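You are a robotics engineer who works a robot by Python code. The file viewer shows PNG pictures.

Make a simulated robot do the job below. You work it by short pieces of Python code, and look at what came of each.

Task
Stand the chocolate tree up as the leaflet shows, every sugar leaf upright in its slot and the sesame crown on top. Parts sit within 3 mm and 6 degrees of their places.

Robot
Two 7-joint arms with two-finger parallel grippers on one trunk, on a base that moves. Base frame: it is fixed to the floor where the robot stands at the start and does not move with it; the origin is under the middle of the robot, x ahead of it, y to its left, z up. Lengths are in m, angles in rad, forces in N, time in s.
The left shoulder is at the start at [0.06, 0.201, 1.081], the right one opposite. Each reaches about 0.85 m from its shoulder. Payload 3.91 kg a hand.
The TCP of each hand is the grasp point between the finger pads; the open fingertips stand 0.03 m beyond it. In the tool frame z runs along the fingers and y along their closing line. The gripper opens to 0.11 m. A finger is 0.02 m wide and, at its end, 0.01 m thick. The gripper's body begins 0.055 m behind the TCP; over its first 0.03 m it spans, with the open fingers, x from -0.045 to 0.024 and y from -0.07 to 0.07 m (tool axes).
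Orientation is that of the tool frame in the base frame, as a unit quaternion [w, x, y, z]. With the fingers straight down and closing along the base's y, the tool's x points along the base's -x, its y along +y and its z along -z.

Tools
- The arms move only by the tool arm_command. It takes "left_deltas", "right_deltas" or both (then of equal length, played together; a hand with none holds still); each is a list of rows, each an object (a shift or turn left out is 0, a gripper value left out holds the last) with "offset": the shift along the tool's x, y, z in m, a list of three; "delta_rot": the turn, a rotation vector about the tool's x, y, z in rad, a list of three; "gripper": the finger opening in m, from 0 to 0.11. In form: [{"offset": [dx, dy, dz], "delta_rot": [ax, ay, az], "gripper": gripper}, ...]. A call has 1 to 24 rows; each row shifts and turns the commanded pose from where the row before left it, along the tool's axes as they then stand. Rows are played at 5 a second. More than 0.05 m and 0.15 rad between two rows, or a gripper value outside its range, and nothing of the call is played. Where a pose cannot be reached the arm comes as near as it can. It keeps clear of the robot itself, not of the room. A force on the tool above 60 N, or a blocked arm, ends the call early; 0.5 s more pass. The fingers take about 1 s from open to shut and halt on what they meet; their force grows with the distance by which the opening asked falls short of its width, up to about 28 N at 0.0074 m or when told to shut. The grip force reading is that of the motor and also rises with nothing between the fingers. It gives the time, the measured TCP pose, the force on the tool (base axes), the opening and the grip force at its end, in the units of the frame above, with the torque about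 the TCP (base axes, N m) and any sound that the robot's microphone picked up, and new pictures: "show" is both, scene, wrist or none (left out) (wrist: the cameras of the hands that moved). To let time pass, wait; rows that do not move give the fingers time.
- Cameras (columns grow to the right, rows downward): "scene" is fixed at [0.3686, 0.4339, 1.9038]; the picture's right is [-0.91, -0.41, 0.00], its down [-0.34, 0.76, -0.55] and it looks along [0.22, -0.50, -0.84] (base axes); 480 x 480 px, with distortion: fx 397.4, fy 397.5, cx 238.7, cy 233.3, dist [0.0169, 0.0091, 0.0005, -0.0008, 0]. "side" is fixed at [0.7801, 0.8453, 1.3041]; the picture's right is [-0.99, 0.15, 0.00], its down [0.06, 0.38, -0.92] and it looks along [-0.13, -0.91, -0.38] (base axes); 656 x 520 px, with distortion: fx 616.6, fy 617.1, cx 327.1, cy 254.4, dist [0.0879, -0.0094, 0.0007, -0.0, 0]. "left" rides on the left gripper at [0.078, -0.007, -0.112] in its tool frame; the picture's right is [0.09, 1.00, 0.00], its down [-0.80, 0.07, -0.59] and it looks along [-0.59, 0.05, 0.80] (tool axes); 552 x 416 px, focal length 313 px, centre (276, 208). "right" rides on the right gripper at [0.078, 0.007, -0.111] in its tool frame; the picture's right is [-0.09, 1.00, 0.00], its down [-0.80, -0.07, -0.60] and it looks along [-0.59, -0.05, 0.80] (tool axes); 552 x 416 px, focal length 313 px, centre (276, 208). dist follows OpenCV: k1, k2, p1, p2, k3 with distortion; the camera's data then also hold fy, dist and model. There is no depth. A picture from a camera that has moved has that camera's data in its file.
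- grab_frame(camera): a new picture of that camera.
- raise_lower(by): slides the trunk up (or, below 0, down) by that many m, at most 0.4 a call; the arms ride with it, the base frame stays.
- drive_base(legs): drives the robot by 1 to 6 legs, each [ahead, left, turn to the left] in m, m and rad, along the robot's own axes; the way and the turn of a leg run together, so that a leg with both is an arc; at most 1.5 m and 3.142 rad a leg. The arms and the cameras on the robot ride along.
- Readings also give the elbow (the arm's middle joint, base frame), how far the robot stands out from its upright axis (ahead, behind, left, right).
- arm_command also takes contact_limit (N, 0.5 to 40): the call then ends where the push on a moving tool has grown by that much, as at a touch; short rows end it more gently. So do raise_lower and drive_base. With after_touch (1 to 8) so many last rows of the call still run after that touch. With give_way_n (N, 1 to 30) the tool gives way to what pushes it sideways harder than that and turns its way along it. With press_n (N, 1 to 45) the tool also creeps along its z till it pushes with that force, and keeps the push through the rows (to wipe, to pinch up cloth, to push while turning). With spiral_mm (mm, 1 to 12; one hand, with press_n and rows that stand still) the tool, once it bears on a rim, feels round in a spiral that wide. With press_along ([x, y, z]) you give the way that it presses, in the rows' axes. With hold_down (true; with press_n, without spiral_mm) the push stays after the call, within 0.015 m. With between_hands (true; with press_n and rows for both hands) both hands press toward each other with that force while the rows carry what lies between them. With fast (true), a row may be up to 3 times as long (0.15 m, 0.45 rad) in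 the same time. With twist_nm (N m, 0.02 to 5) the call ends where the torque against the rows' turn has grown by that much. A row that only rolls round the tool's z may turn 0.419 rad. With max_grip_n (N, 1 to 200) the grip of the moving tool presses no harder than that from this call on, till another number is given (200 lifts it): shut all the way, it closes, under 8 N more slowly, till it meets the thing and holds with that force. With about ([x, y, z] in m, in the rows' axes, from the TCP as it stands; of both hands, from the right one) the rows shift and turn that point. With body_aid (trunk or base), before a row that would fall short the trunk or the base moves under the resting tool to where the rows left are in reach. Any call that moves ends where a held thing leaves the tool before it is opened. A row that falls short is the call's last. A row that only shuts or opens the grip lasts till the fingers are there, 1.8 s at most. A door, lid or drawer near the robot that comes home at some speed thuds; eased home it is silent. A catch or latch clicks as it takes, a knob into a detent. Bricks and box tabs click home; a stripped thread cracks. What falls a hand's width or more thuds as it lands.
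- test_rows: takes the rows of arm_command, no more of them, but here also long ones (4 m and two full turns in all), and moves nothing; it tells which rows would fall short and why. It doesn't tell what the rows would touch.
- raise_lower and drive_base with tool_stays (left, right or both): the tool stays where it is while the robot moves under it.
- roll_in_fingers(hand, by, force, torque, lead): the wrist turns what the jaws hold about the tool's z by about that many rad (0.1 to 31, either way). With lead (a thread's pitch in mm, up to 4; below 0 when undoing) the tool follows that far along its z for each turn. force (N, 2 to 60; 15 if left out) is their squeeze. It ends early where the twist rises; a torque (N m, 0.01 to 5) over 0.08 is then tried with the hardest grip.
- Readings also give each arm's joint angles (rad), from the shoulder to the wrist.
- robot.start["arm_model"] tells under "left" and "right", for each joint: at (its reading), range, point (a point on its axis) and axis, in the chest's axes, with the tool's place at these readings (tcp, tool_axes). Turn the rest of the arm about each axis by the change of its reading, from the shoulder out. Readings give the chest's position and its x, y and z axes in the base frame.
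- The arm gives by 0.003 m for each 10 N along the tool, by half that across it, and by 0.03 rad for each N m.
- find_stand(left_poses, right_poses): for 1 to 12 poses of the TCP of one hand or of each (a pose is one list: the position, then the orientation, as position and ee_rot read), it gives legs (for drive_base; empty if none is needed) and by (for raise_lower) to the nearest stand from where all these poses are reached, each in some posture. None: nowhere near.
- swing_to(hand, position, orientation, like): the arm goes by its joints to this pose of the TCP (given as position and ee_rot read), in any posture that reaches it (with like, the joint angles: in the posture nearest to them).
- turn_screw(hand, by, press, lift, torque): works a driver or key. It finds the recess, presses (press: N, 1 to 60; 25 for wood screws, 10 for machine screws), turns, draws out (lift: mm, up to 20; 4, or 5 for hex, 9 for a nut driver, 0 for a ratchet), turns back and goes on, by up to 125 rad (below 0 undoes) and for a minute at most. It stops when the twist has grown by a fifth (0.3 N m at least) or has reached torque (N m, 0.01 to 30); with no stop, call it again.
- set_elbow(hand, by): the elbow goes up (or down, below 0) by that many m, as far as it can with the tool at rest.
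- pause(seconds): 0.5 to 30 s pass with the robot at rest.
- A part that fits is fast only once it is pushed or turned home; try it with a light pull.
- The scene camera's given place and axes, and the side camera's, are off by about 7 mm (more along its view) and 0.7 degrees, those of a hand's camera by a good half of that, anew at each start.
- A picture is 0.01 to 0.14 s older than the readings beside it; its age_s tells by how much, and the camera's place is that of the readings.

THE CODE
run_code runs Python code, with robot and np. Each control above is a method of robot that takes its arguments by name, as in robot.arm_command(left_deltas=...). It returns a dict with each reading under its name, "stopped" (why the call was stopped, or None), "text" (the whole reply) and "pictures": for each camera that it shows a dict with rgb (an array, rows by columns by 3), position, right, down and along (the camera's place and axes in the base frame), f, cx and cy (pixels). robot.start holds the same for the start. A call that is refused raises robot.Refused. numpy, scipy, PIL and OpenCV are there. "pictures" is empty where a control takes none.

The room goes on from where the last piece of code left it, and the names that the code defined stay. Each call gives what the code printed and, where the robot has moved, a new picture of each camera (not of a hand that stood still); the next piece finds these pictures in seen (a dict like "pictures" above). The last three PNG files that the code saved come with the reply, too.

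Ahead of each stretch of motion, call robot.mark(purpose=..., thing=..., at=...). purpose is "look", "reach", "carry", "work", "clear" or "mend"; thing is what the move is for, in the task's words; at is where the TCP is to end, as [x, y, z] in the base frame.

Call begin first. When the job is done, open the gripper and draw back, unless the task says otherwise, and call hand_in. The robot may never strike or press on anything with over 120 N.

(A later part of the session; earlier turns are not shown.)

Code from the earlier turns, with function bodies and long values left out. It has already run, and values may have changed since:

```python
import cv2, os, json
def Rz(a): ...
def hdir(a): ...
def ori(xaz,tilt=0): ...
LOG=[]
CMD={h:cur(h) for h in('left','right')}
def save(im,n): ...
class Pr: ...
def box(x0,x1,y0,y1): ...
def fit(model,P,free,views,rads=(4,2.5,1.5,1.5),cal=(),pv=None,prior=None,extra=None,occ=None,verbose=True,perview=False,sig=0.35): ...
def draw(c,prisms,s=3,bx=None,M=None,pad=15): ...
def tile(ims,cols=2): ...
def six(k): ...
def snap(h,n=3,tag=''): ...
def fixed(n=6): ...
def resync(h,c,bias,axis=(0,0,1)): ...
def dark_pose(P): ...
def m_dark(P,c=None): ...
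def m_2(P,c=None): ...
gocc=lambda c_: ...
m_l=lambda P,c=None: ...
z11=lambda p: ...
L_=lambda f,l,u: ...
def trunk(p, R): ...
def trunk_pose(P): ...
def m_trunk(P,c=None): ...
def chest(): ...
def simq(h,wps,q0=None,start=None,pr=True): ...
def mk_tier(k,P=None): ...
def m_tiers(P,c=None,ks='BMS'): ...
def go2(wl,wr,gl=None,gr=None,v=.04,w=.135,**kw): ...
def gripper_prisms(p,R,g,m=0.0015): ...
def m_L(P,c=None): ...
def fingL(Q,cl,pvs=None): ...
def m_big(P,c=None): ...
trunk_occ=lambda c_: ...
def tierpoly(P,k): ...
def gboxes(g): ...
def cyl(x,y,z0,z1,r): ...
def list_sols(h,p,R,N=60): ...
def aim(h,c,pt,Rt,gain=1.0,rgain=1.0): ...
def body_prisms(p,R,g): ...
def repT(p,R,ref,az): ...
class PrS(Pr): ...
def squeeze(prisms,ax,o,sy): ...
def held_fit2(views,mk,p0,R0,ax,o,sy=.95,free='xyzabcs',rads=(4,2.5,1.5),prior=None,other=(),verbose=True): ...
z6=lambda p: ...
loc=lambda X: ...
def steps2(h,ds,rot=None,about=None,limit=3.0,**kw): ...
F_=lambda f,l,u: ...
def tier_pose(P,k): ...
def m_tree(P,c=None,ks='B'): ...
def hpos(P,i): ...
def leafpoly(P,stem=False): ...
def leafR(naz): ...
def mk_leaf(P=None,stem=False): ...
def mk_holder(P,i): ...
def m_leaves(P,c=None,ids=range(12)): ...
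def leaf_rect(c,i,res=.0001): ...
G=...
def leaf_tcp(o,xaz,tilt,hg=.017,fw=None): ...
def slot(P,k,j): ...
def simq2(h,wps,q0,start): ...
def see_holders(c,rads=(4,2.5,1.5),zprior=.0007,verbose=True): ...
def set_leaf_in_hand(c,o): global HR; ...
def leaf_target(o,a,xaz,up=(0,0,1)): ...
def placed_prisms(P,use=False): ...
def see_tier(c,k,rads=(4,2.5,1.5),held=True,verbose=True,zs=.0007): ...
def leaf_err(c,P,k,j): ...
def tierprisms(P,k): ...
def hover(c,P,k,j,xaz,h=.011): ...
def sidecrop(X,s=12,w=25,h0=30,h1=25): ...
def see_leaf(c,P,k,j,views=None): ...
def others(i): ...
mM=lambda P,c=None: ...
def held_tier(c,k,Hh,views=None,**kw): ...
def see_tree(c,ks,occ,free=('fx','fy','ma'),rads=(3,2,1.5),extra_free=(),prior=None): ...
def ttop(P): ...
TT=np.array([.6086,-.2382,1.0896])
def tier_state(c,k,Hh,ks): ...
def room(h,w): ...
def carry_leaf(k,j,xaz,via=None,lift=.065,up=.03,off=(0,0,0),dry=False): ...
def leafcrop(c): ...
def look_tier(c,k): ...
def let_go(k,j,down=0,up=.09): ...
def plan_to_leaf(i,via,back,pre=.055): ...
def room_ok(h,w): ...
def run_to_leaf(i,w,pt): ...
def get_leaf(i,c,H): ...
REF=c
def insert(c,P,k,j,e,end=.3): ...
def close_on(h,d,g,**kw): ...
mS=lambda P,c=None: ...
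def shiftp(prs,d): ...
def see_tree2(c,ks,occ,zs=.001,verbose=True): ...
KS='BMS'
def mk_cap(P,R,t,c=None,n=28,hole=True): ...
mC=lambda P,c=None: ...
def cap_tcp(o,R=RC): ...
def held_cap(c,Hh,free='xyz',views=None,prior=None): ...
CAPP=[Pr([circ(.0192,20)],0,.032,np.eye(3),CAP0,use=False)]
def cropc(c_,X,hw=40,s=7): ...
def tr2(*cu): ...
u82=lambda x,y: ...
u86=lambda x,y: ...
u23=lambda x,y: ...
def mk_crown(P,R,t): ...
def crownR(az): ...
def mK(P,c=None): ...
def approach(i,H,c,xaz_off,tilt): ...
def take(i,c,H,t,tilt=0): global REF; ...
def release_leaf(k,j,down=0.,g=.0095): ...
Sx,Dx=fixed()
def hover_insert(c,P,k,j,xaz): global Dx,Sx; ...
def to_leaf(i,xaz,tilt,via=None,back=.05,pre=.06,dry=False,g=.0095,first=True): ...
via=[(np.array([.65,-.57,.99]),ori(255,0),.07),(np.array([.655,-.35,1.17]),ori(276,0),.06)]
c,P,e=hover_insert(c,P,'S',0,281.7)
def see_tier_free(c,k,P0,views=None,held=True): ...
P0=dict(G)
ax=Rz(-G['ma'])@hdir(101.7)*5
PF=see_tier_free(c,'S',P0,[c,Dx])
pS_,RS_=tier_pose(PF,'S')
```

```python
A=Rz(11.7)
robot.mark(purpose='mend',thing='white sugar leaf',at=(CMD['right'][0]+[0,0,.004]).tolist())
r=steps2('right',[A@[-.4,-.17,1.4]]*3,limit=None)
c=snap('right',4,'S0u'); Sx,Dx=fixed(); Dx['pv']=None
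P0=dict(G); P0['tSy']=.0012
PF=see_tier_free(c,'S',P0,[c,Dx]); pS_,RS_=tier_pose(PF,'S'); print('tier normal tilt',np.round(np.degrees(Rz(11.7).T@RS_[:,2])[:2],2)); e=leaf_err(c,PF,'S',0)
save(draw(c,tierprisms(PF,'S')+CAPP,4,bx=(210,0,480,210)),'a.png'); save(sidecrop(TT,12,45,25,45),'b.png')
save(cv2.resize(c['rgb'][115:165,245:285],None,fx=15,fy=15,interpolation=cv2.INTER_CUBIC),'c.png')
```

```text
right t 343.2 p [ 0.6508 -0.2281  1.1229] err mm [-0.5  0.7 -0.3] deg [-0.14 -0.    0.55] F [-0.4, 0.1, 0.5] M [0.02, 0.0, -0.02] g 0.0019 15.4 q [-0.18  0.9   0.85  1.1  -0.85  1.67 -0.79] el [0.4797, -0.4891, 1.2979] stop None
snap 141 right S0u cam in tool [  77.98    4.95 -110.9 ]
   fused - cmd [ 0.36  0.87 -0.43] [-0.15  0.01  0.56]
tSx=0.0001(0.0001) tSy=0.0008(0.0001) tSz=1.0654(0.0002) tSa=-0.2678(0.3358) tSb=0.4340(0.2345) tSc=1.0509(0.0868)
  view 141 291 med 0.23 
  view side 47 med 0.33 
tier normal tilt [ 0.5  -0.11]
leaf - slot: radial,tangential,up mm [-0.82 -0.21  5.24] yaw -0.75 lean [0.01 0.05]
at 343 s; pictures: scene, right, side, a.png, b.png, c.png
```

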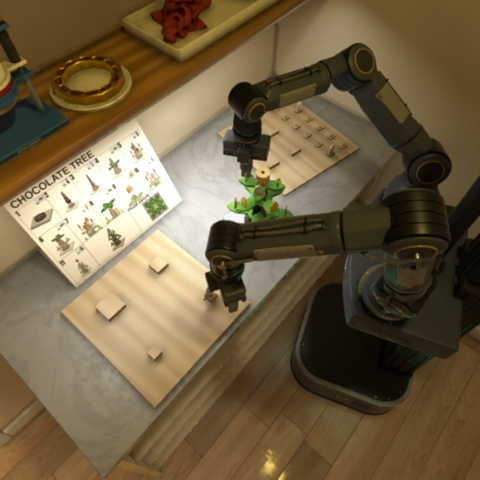

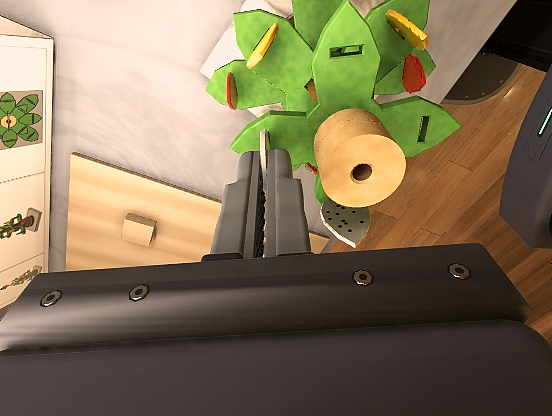

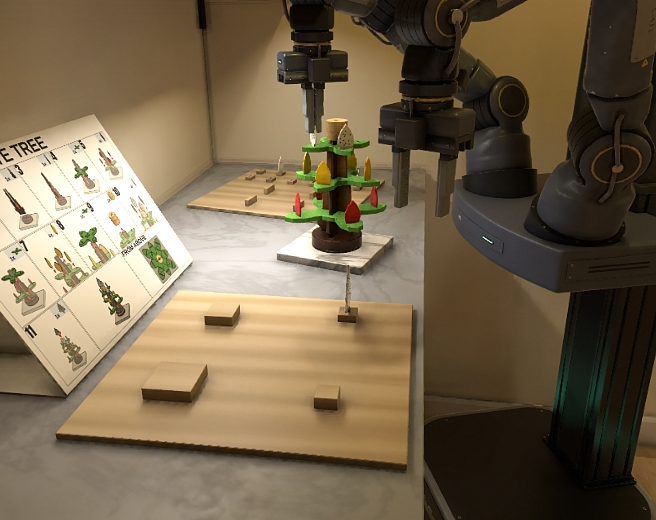

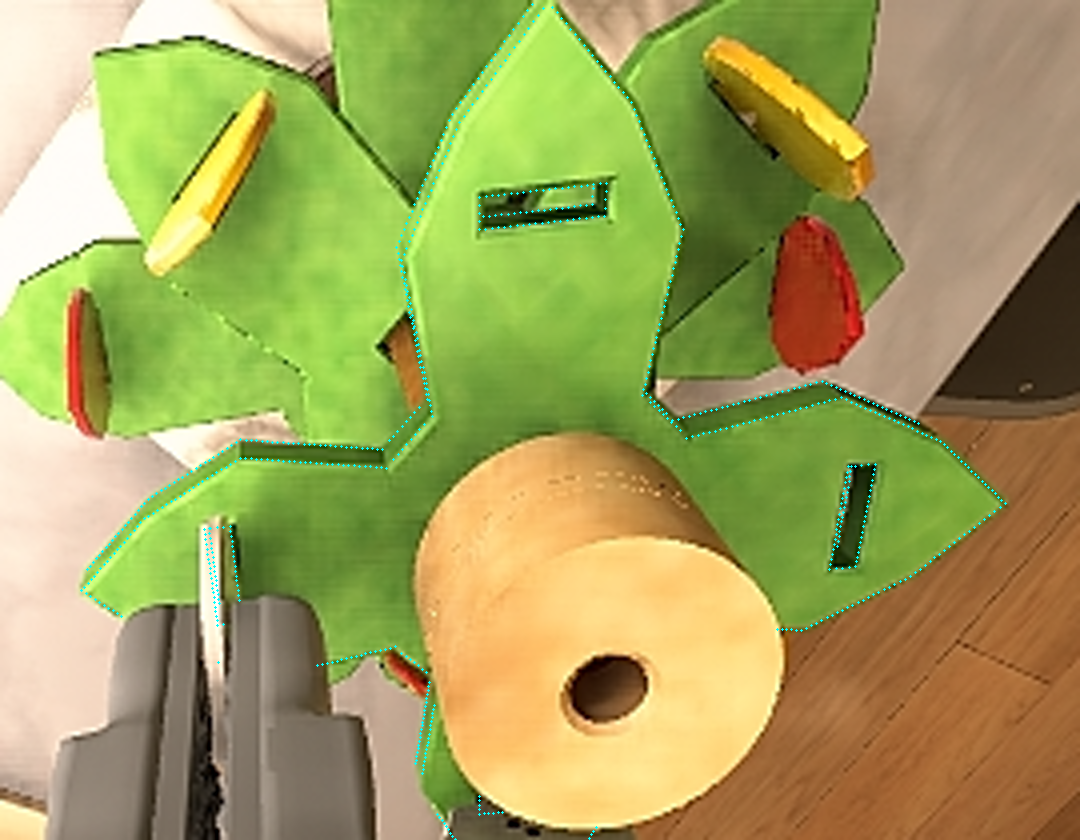

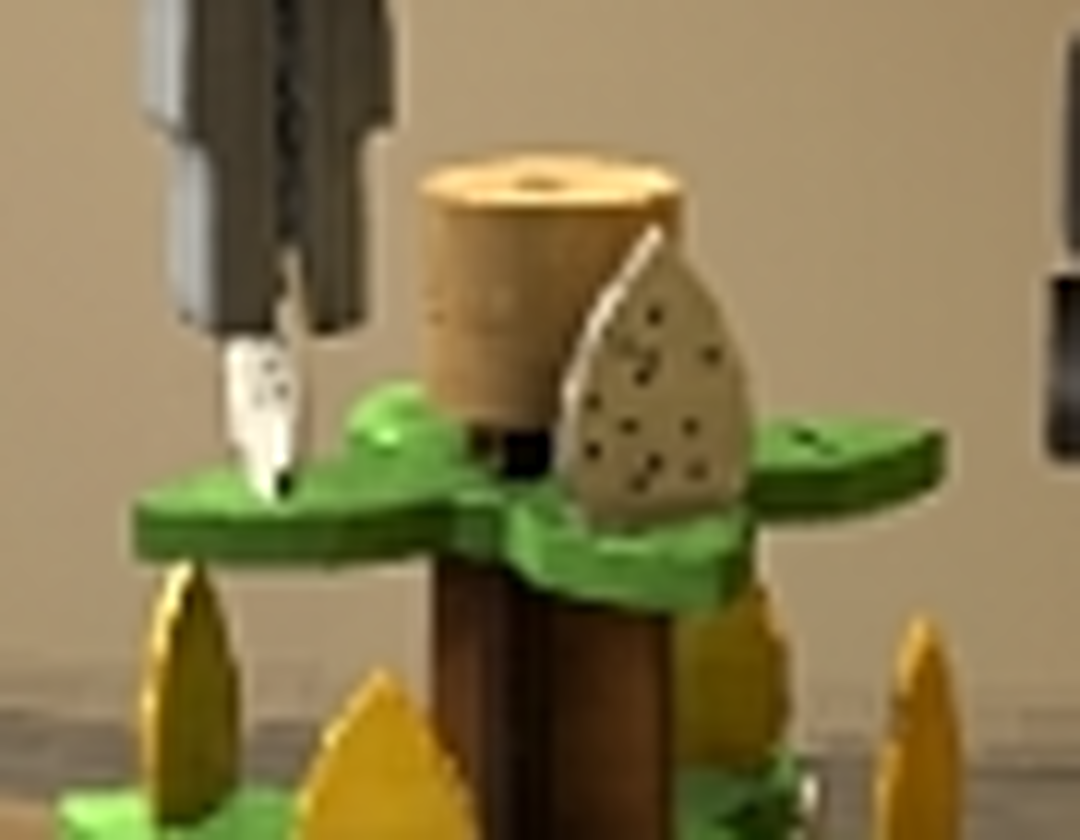

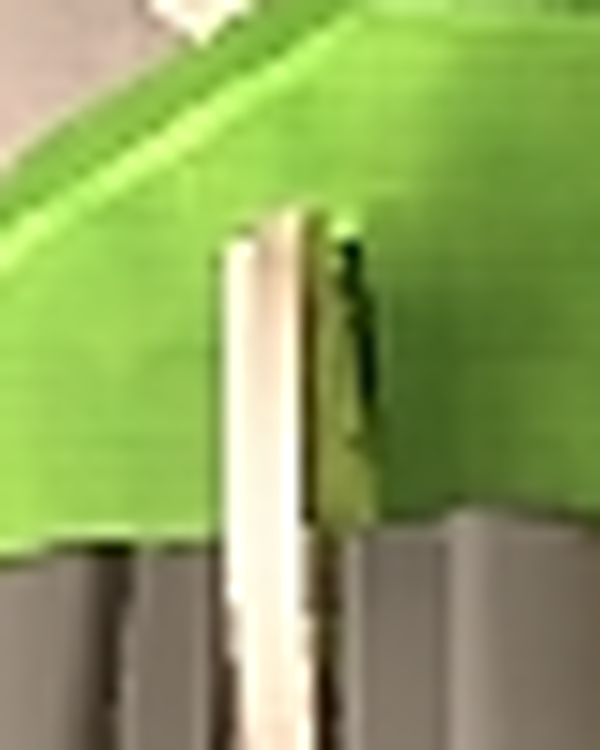

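```python
def stemview(c,P,k,s=16):
    pl=c['tcp']+c['R']@HR[0]; Rl=c['R']@HR[1]
    bx=(248,118,282,162)
    im=cv2.resize(c['rgb'][bx[1]:bx[3],bx[0]:bx[2]],None,fx=s,fy=s,interpolation=cv2.INTER_CUBIC)
    return im,draw(c,mk_leaf()(Rl,pl)+tierprisms(P,k),s,bx=bx)
a1,a2=stemview(c,PF,'S'); 
P139=see_tier(LOG[139],'S',verbose=False); b1,b2=stemview(LOG[139],P139,'S')
save(tile([a1,a2,b1,b2],4),'a.png')
print(np.round(see_tree2(LOG[139],'BM',tierprisms(P139,'S')),4),np.round(see_tree2(LOG[141],'BM',tierprisms(PF,'S')),4))
print(np.round(tier_pose(P139,'S')[0],4),np.round(tier_pose(PF,'S')[0],4))
```

```text
x=-0.0009(0.0001) y=0.0010(0.0001) z=-0.0002(0.0002)
  view 139 432 med 0.52 
x=-0.0007(0.0001) y=0.0003(0.0001) z=-0.0003(0.0002)
  view 141 430 med 0.55 
[-0.0009  0.001  -0.0002] [-0.0007  0.0003 -0.0003]
[ 0.6088 -0.2365  1.0655] [ 0.6094 -0.2375  1.0654]
at 343 s; pictures: none, as the robot has not moved
```

View a.png

```text
The path a.png is not an absolute path, it should start with `/`. Maybe you meant /a.png?
```

```python
import os; print(os.getcwd(),a1.shape,a2.shape)
save(tile([a1,a2,b1,b2],2),'stem.png')
```

```text
/workdir/runs/start0 (704, 544, 3) (704, 544, 3)
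at 343 s; pictures: stem.png
```

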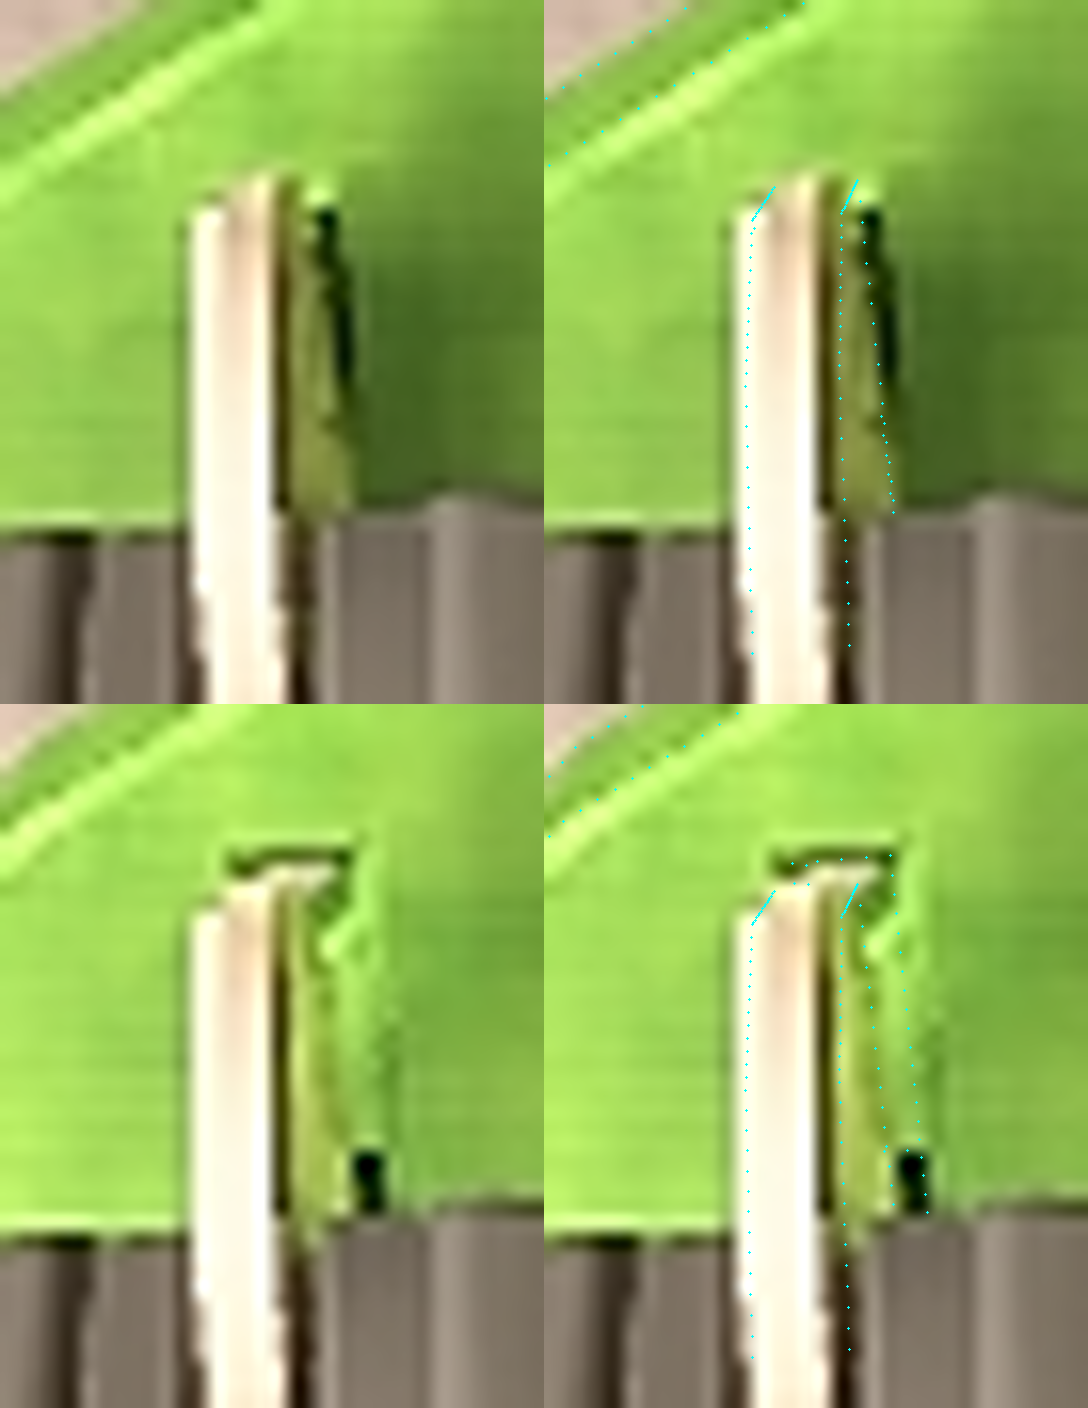

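```python
def check_S(j,P0,tag):
    global Sx,Dx
    c=snap('right',4,tag); Sx,Dx=fixed(); Dx['pv']=None
    PF=see_tier_free(c,'S',P0,[c,Dx]); pS_,RS_=tier_pose(PF,'S'); o,a=slot(PF,'S',j)
    tl=np.degrees(Rz(a).T@RS_[:,2])[:2]; print('tier normal tilt',np.round(tl,2)); e=leaf_err(c,PF,'S',j)
    save(tile([sidecrop(TT,9,45,25,45),stemview(c,PF,'S',14)[0]],2),f'{tag}.png'); return c,PF,e,tl
r=steps2('right',[[0,0,-.87]]*3,limit=None)
c,PF,e,tl=check_S(0,PF,'S0v')
```

```text
right t 344.1 p [ 0.6515 -0.227   1.1196] err mm [ 0.2  1.8 -0.9] deg [-0.14 -0.    0.55] F [0.0, 0.0, 0.1] M [-0.04, -0.01, -0.03] g 0.0019 14.7 q [-0.18  0.91  0.85  1.1  -0.85  1.66 -0.78] el [0.4793, -0.4894, 1.3017] stop None
snap 142 right S0v cam in tool [  78.14    6.1  -110.8 ]
   fused - cmd [ 0.6   1.79 -1.17] [-0.14 -0.    0.51]
tSx=-0.0003(0.0001) tSy=0.0017(0.0001) tSz=1.0651(0.0002) tSa=0.4625(0.3343) tSb=0.5682(0.2341) tSc=1.3511(0.0846)
  view 142 302 med 0.25 
  view side 51 med 0.44 
tier normal tilt [ 0.07 -0.73]
leaf - slot: radial,tangential,up mm [-0.75 -0.53  1.94] yaw -1.11 lean [0.   0.05]
at 344 s; pictures: scene, side, S0v.png
```

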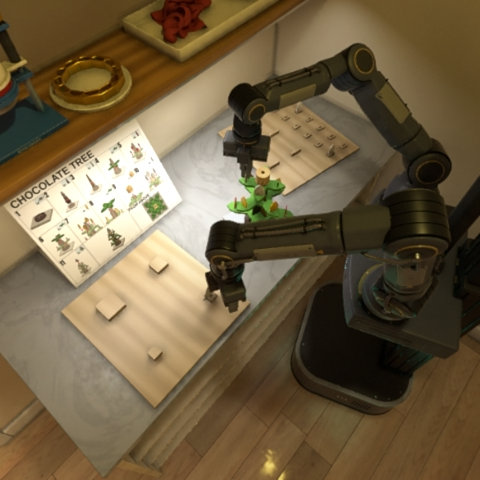

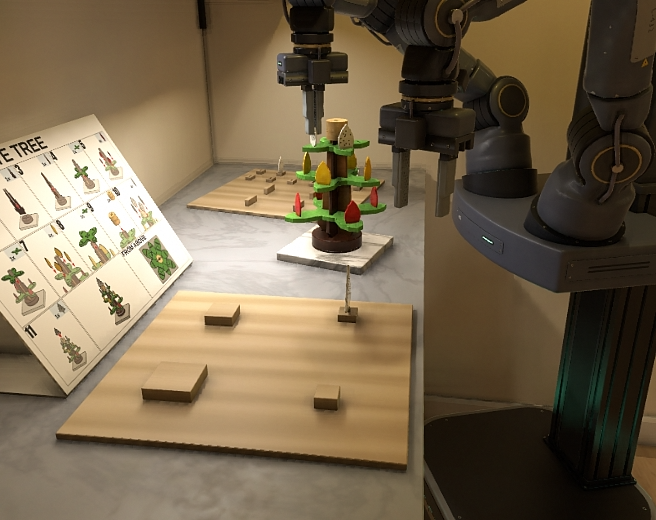

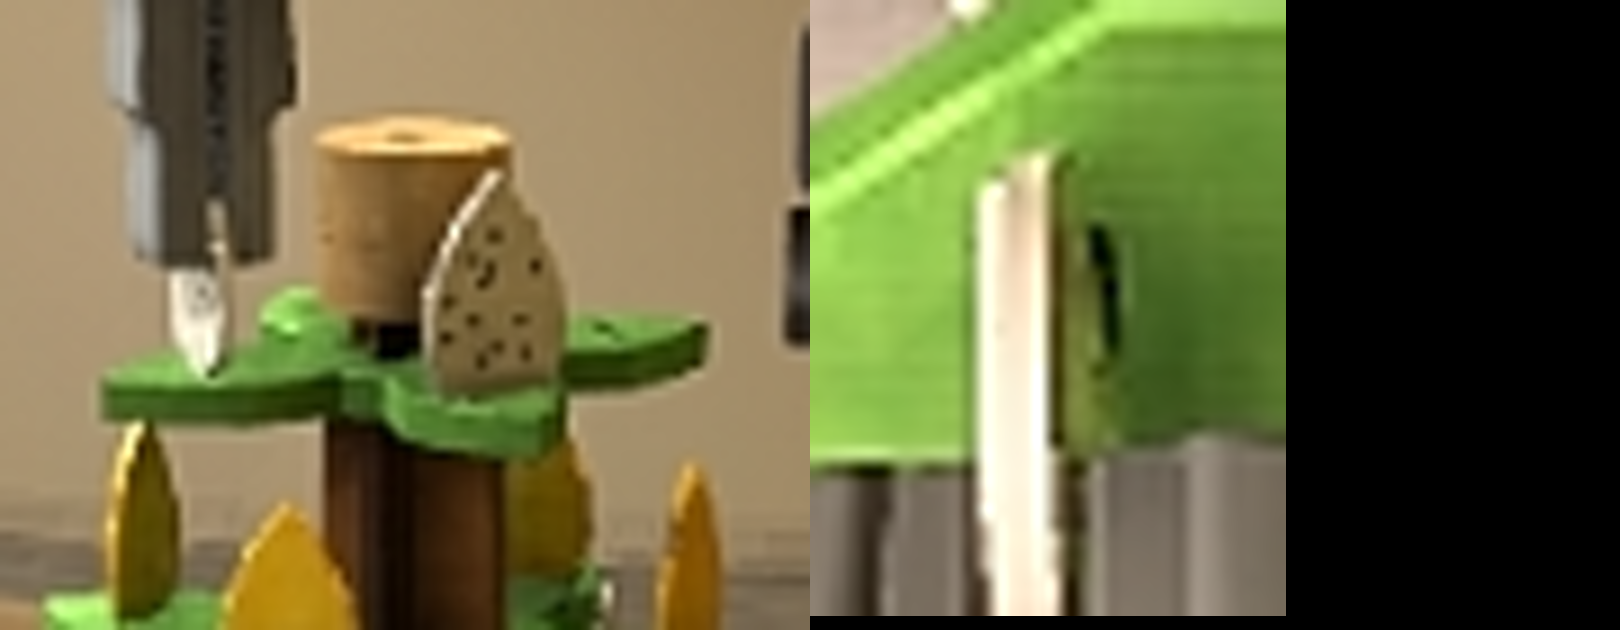

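```python
G['tSc']=1.2; G['tSy']=.0012
c,P=let_go('S',0,down=1.2,up=.06)
Sx,Dx=fixed(); Dx['pv']=None
PF=see_tier_free(c,'S',P,[c,Dx],held=False)
save(tile([sidecrop(TT,9,45,25,45),draw(c,tierprisms(PF,'S')+placed_prisms(PF,True)[-2:]+CAPP,3,bx=(210,0,480,210))],2),'s1.png')
w,pt=plan_to_leaf(7,[(np.array([.645,-.34,1.17]),ori(275,0),.07),(np.array([.63,-.60,1.0]),ori(252,0),.07)],.06,pre=.05)
```

```text
right t 345.0 p [ 0.651  -0.2265  1.1193] err mm [-0.3  2.3 -0. ] deg [-0.15  0.16  0.55] F [0.2, 1.0, -0.6] M [0.02, 0.03, 0.01] g 0.0099 0.1 q [-0.18  0.91  0.84  1.1  -0.85  1.66 -0.78] el [0.4793, -0.4894, 1.3017] stop None
snap 143 right S0o cam in tool [  78.97    6.19 -110.71]
   fused - cmd [ 0.21  1.85 -0.34] [-0.17  0.12  0.52]
tSx=-0.0006(0.0001) tSy=0.0009(0.0001) tSz=1.0654(0.0002) tSa=-0.0899(0.2164) tSb=0.2696(0.1677) tSc=1.4135(0.0724)
  view 143 319 med 0.22 
hx=0.0001(0.0005) hz=-0.0001(0.0002) ha=0.2229(0.4125) hc=0.0167(0.8915)
  view 143 57 med 0.4 
leaf lean radial,tangential deg [ 0.22 -0.02] offset [-0.05  0.13  0.  ]
tSx=-0.0006(0.0001) tSy=0.0009(0.0001) tSz=1.0653(0.0002) tSa=0.0709(0.3260) tSb=0.5837(0.2273) tSc=1.4198(0.0834)
  view 143 314 med 0.21 
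  view side 51 med 0.37 
clear mm [  2  28  43  69  81 107 139 158 153 116  92  83  45  30] worst box 10
end [ 0.92  0.83  0.64  1.09 -0.82  1.25 -1.28] margin 0.21 elbow t -0.59..-0.32 z 1.23 err 0.0003 19
room: wall 0.028 shelf 0.048
19 rows
every row is in reach
at 345 s; pictures: scene, right, side, s1.png
```

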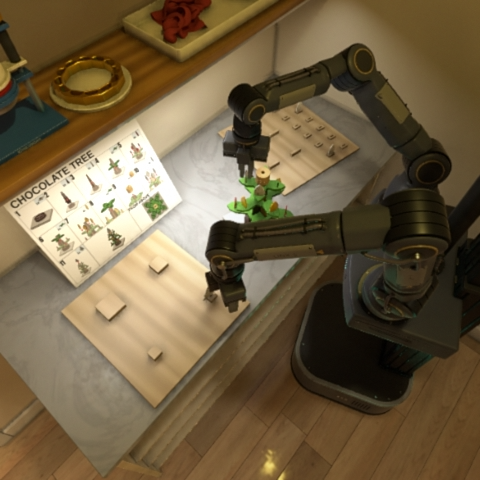

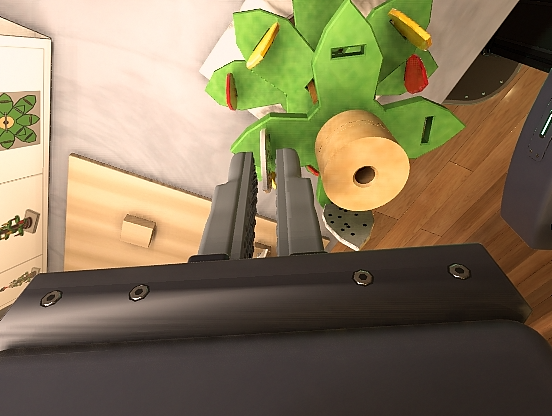

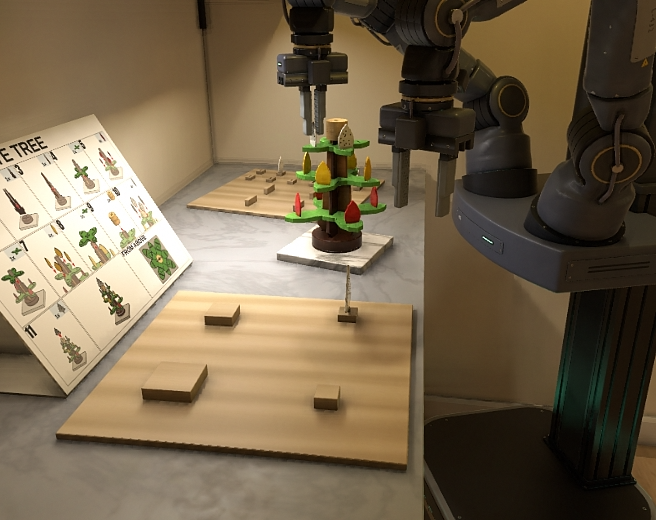

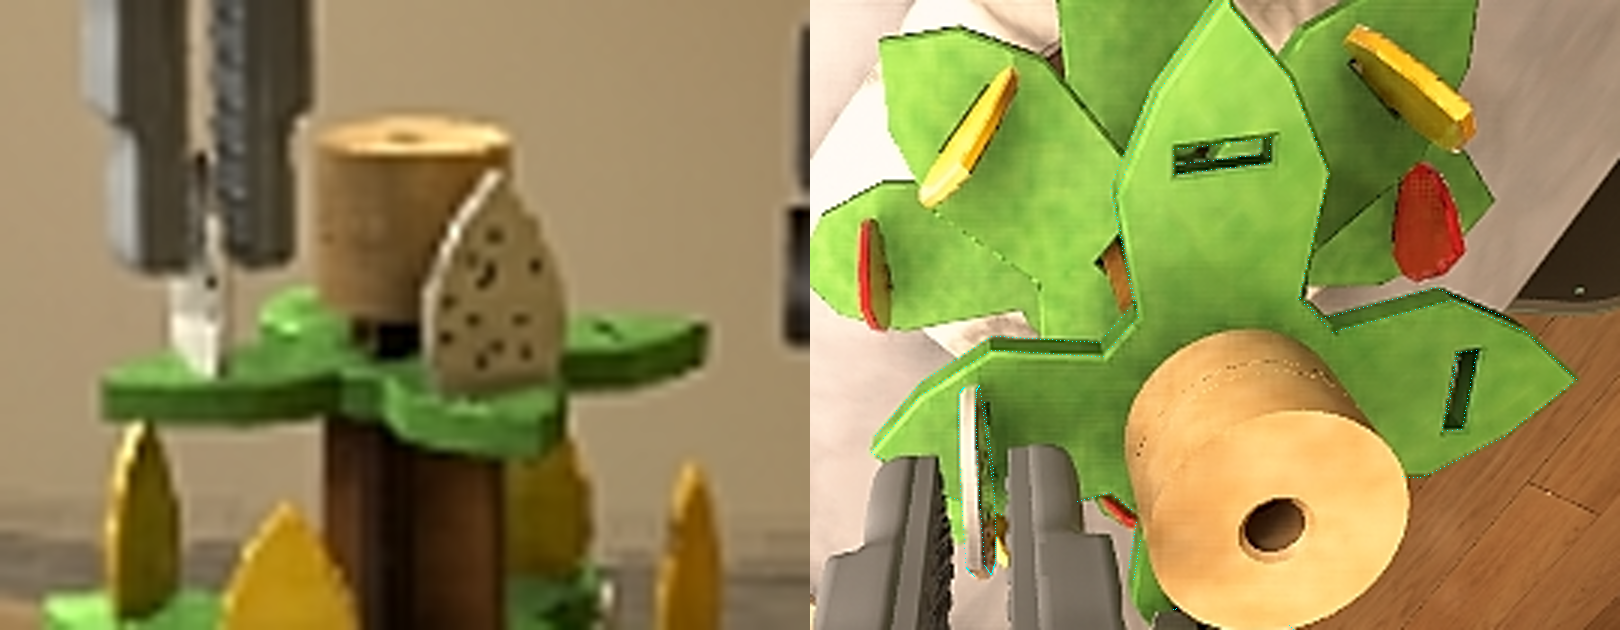

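```python
G['tSc']=1.4; G['tSy']=.0008
c,H=run_to_leaf(7,w,pt)
```

```text
right t 349.9 p [ 0.6766 -0.7871  0.9778] err mm [3.  3.4 1.6] deg [0.18 0.37 0.41] F [0.1, 0.0, -0.5] M [0.02, 0.02, 0.03] g 0.0201 0.1 q [ 0.9   0.77  0.68  1.05 -0.8   1.36 -1.29] el [0.3792, -0.7231, 1.2497] stop None
snap 144 right h7pre cam in tool [  77.12    6.48 -110.73]
   fused - cmd [3.35 3.76 1.3 ] [0.18 0.4  0.37]
dux=0.0008(0.0001) duy=0.0005(0.0001) dz=0.0006(0.0001) dan=0.0320(0.0353)
  view 144 510 med 0.2 
[0.001  0.0001 0.0006]
at 350 s; pictures: scene, right, side
```

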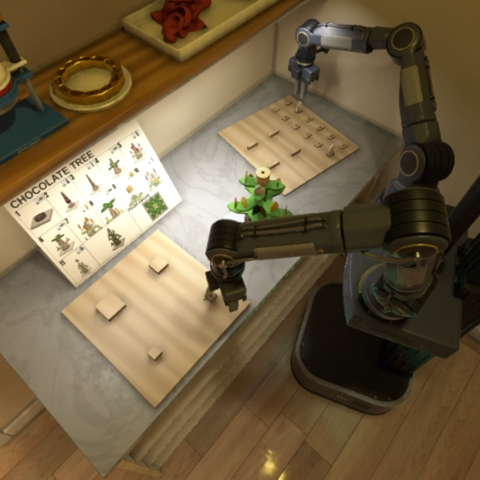

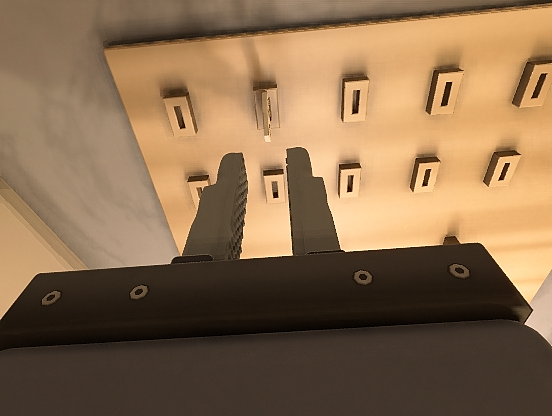

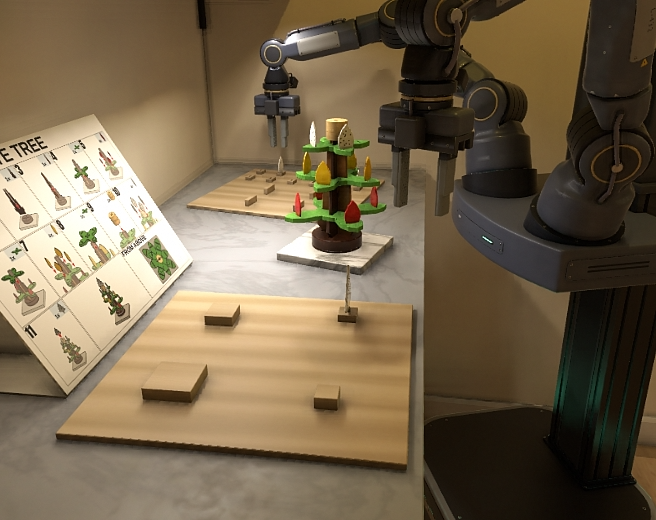

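```python
c,H=get_leaf(7,c,H)
via=[(np.array([.62,-.61,1.0]),ori(255,0),.07),(np.array([.572,-.36,1.17]),ori(277,0),.06)]
carry_leaf('S',2,281.7,via,lift=.055,up=.035,off=hdir(280)*.006,dry=True)
```

```text
right t 351.0 p [ 0.6751 -0.7931  0.9259] err mm [3.9 1.1 0.4] deg [0.2  0.15 0.34] F [0.1, 0.3, 0.3] M [0.0, -0.01, -0.01] g 0.0201 0.0 q [ 0.94  0.84  0.67  1.1  -0.84  1.25 -1.26] el [0.3797, -0.7357, 1.228] stop None
snap 145 right h7at cam in tool [  76.31    8.53 -110.32]
   fused - cmd [ 3.48  2.23 -0.17] [0.18 0.21 0.27]
dux=0.0007(0.0001) duy=0.0006(0.0001) dz=0.0012(0.0001) dan=0.1307(0.0403)
  view 145 481 med 0.23 
leaf mid in tool mm [-1.56  0.77 27.96]
right t 352.5 p [ 0.6735 -0.7901  0.9279] err mm [2.2 2.4 0.3] deg [-0.02  0.29  0.34] F [0.3, 0.6, 2.1] M [0.02, 0.04, 0.0] g 0.0021 16.3 q [ 0.94  0.83  0.67  1.1  -0.84  1.25 -1.25] el [0.379, -0.7358, 1.2288] stop None
mean F [-0.26, 0.06, 0.03]
snap 146 right h7g cam in tool [  76.52    6.79 -110.37]
   fused - cmd [ 2.52  3.09 -0.12] [0.01 0.33 0.31]
dux=0.0000(0.0001) duy=0.0010(0.0001) dz=0.0007(0.0001) dan=0.1112(0.0378)
  view 146 449 med 0.22 
leaf mid in tool mm [-0.16 -0.56 30.5 ]
held [-0.2   0.05 52.5 ]
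clear mm [ 23  71  83  88  95 119 144 164 144 111  92  65  33  12] worst box 10
room: wall 0.026 shelf 0.047
end [-0.08  0.72  0.96  1.45 -0.76  1.59 -0.63] margin 0.34 elbow t -0.59..-0.38 z 1.23 err 0.0003 18
leaf clearance [ 21  29  36  41  50  59  56  59  66  75  92 126 157 175 149 117  95  82  73  65  52  42  34  27]
18 rows
every row is in reach
at 352 s; pictures: scene, right, side, a.png
```

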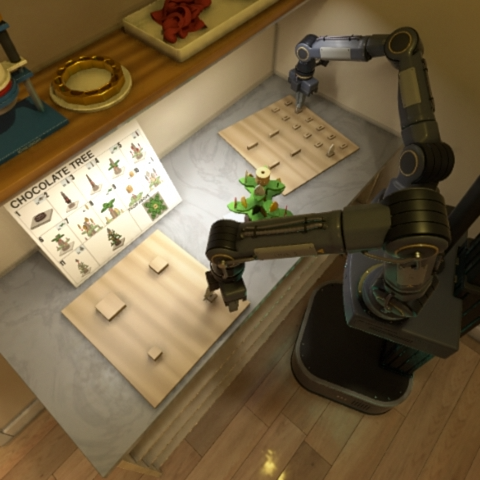

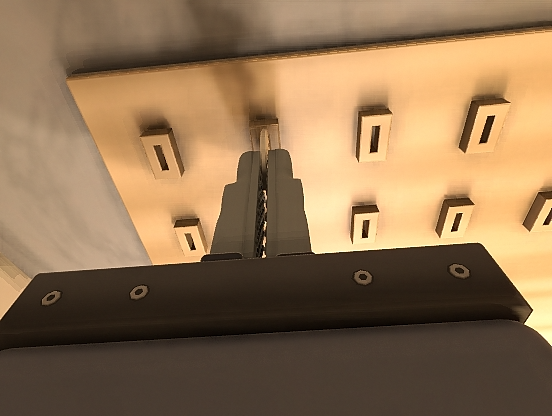

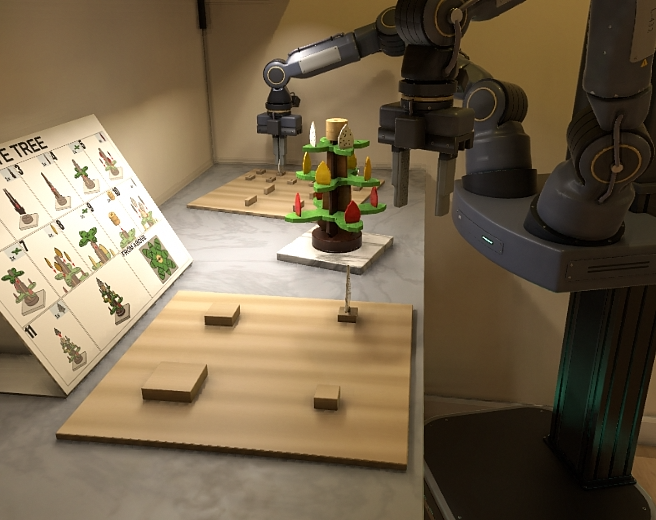

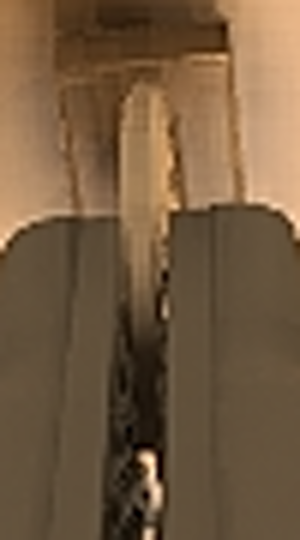

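```python
c=carry_leaf('S',2,281.7,via,lift=.055,up=.035,off=hdir(280)*.006); P=see_tier(c,'S')
def to_mouth(c,P,j,xaz):
    global Sx,Dx
    c,P,e=hover(c,P,'S',j,xaz,h=.014)
    assert abs(e[0])<3 and abs(e[1])<3 and e[2]>9.5
    o,a=slot(P,'S',j); A=Rz(a); dz=e[2]-9.2
    steps2('right',[A@[-(e[0]+.2)*.45,-e[1]*.45,-dz/3]]*2+[[0,0,-dz/3]],limit=None)
    c=snap('right',4,f'S{j}m'); P=see_tier(c,'S',rads=(3,2,1.5)); e=leaf_err(c,P,'S',j); Sx,Dx=fixed()
    save(tile([sidecrop(o,10,25,30,25),*stemview(c,P,'S',12),leafcrop(REF),leafcrop(c)],3),f'S{j}m.png'); return c,P,e
c,P,e=to_mouth(c,P,2,281.7)
```

```text
clear mm [ 23  71  83  88  95 119 144 164 144 111  92  65  33  12] worst box 10
room: wall 0.026 shelf 0.047
end [-0.08  0.72  0.96  1.45 -0.76  1.59 -0.63] margin 0.34 elbow t -0.59..-0.38 z 1.23 err 0.0003 18
leaf clearance [ 21  29  36  41  50  59  56  59  66  75  92 126 157 175 149 117  95  82  73  65  52  42  34  27]
right t 357.1 p [ 0.568  -0.2509  1.1634] err mm [ 0.6  2.5 -1.3] deg [-0.14  0.08  0.1 ] F [0.6, 0.8, 0.1] M [0.02, 0.02, 0.01] g 0.0019 16.6 q [-0.1   0.69  0.96  1.37 -0.74  1.68 -0.67] el [0.4357, -0.5302, 1.3384] stop None
snap 147 right S2a cam in tool [  79.31    5.61 -111.67]
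   fused - cmd [ 1.43  2.15 -1.  ] [-0.07 -0.01  0.16]
tSx=-0.0001(0.0001) tSy=0.0013(0.0001) tSz=1.0660(0.0003) tSa=-0.1108(0.2040) tSb=0.0578(0.2274) tSc=1.5040(0.0901)
  view 147 224 med 0.2 
right t 358.0 p [ 0.5656 -0.2486  1.133 ] err mm [ 0.3  0.7 -1. ] deg [-0.11 -0.01  0.16] F [-0.5, 0.2, 0.1] M [0.01, -0.01, -0.02] g 0.0019 15.8 q [-0.09  0.71  0.95  1.45 -0.75  1.59 -0.64] el [0.4402, -0.5358, 1.3322] stop None
snap 148 right S2h cam in tool [  77.19    6.   -110.58]
   fused - cmd [ 0.67  1.27 -1.37] [-0.11 -0.03  0.14]
tSx=-0.0003(0.0001) tSy=0.0003(0.0001) tSz=1.0657(0.0003) tSa=-0.0949(0.1851) tSb=-0.0723(0.2218) tSc=1.4216(0.0801)
  view 148 250 med 0.2 
leaf - slot: radial,tangential,up mm [ 0.09  0.24 13.93] yaw 0.07 lean [ 0.01 -0.05]
right t 358.9 p [ 0.5648 -0.2483  1.1287] err mm [-0.7  0.8 -0.6] deg [-0.2   0.06  0.16] F [0.9, -0.3, -0.9] M [0.01, 0.02, 0.0] g 0.0019 16.6 q [-0.08  0.71  0.94  1.46 -0.75  1.58 -0.63] el [0.4402, -0.5336, 1.3311] stop None
snap 149 right S2m cam in tool [  77.02    4.86 -110.68]
   fused - cmd [ 0.24  1.64 -0.82] [-0.14  0.01  0.14]
tSx=-0.0001(0.0001) tSy=0.0009(0.0001) tSz=1.0663(0.0003) tSa=-0.0433(0.1840) tSb=-0.1107(0.2196) tSc=1.3803(0.0827)
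  view 149 252 med 0.18 
leaf - slot: radial,tangential,up mm [ 0.79 -0.1   9.28] yaw 0.11 lean [-0.04 -0.06]
at 359 s; pictures: scene, right, side, S2m.png
```

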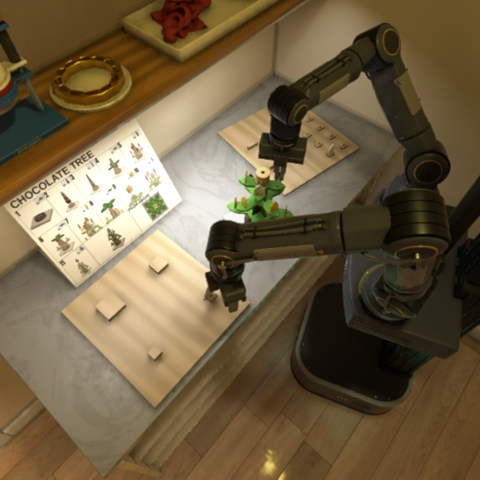

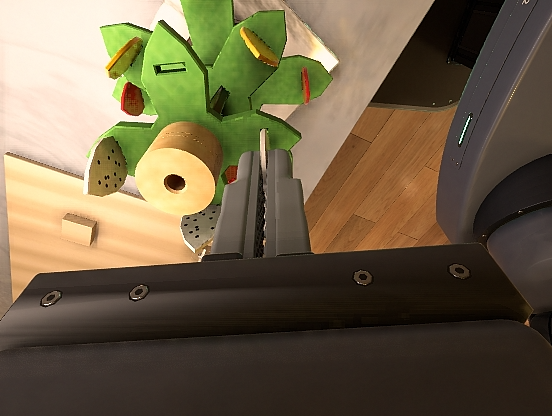

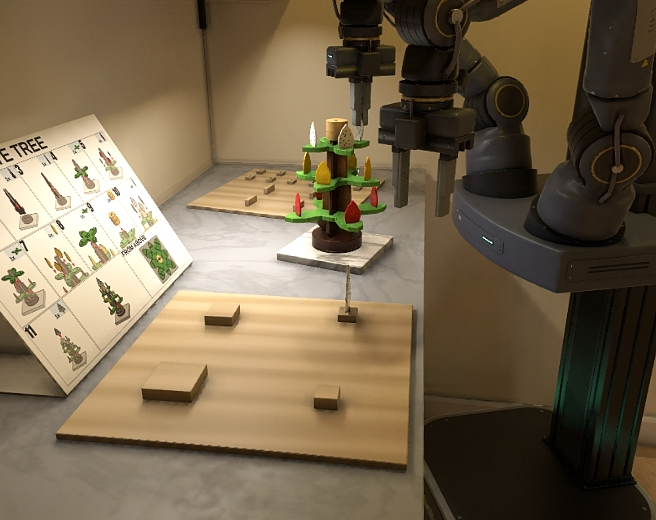

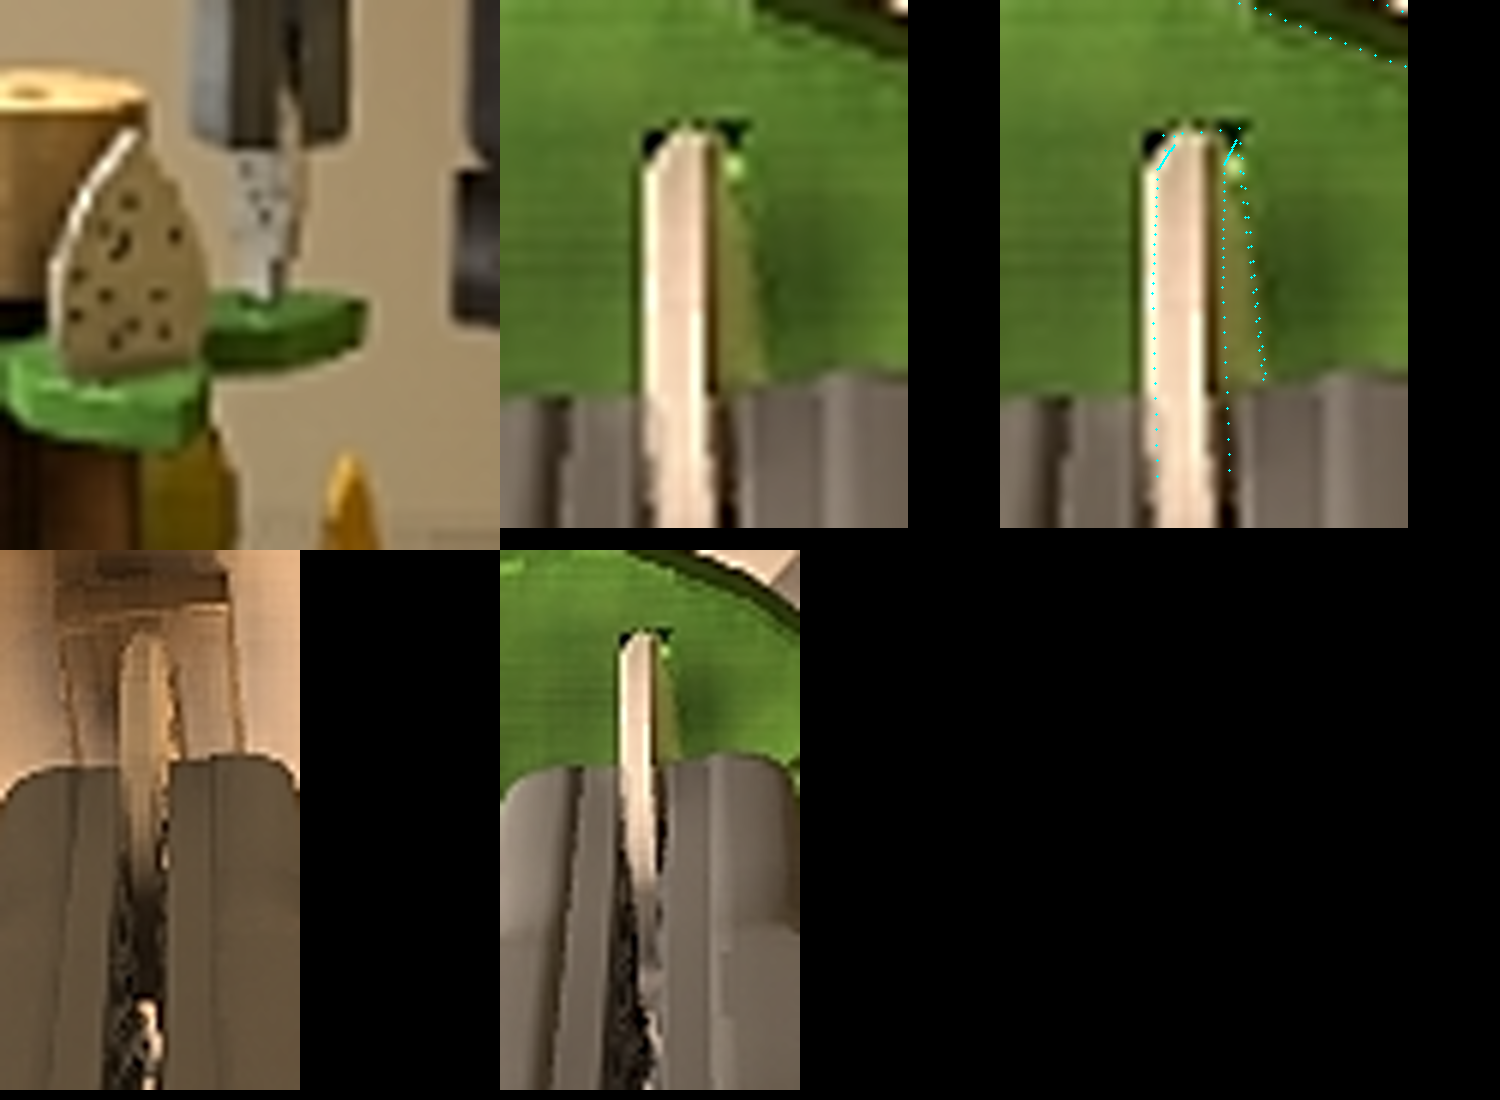

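```python
def sink(P,j,e,dr,dt):
    o,a=slot(P,'S',j); A=Rz(a); dz=e[2]-4.6
    steps2('right',[A@[dr,dt,-.2]]+[[0,0,-(dz-.2)/4]]*4,limit=None)
    c,PF,e,tl=check_S(j,P,f'S{j}v')
    if abs(tl).max()>1.8: print('TIPPED'); return c,PF,e,False
    dz=e[2]-.8; steps2('right',[[0,0,-dz/4]]*4,limit=None)
    c,PF,e,tl=check_S(j,PF,f'S{j}w'); return c,PF,e,abs(tl).max()<1.8
c,PF,e,ok=sink(P,2,e,-.5,.1)
```

```text
right t 360.2 p [ 0.5669 -0.2474  1.1227] err mm [ 0.9  1.7 -1.9] deg [-0.2   0.06  0.16] F [0.5, -0.1, 0.2] M [0.05, 0.01, -0.01] g 0.0019 16.4 q [-0.08  0.72  0.94  1.47 -0.75  1.57 -0.63] el [0.4442, -0.5387, 1.3313] stop None
snap 150 right S2v cam in tool [  78.48    8.29 -111.47]
   fused - cmd [ 0.23  1.44 -1.72] [-0.12  0.04  0.18]
tSx=-0.0003(0.0001) tSy=0.0002(0.0001) tSz=1.0655(0.0002) tSa=-0.3609(0.2372) tSb=-0.0553(0.3552) tSc=1.4599(0.1085)
  view 150 260 med 0.18 
  view side 46 med 0.37 
tier normal tilt [-0.22 -0.29]
leaf - slot: radial,tangential,up mm [-0.33 -0.2   4.26] yaw 0.07 lean [-0.06 -0.05]
right t 361.2 p [ 0.5672 -0.2494  1.1212] err mm [ 1.2 -0.3  0. ] deg [-0.04  0.08  0.16] F [-0.6, -0.4, 0.8] M [0.02, 0.04, -0.01] g 0.0019 16.3 q [-0.08  0.72  0.94  1.48 -0.76  1.56 -0.63] el [0.4427, -0.5367, 1.3316] stop None
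snap 151 right S2w cam in tool [  76.42    6.51 -111.9 ]
   fused - cmd [1.24 0.58 0.39] [0.   0.02 0.17]
tSx=0.0005(0.0001) tSy=0.0005(0.0001) tSz=1.0666(0.0002) tSa=-0.4464(0.2577) tSb=-0.0622(0.3587) tSc=1.9574(0.1157)
  view 151 265 med 0.25 
  view side 43 med 0.37 
tier normal tilt [-0.28 -0.35]
leaf - slot: radial,tangential,up mm [-0.33 -0.01  1.8 ] yaw -0.44 lean [-0.02  0.07]
at 361 s; pictures: scene, right, side, S2v.png, S2w.png
```

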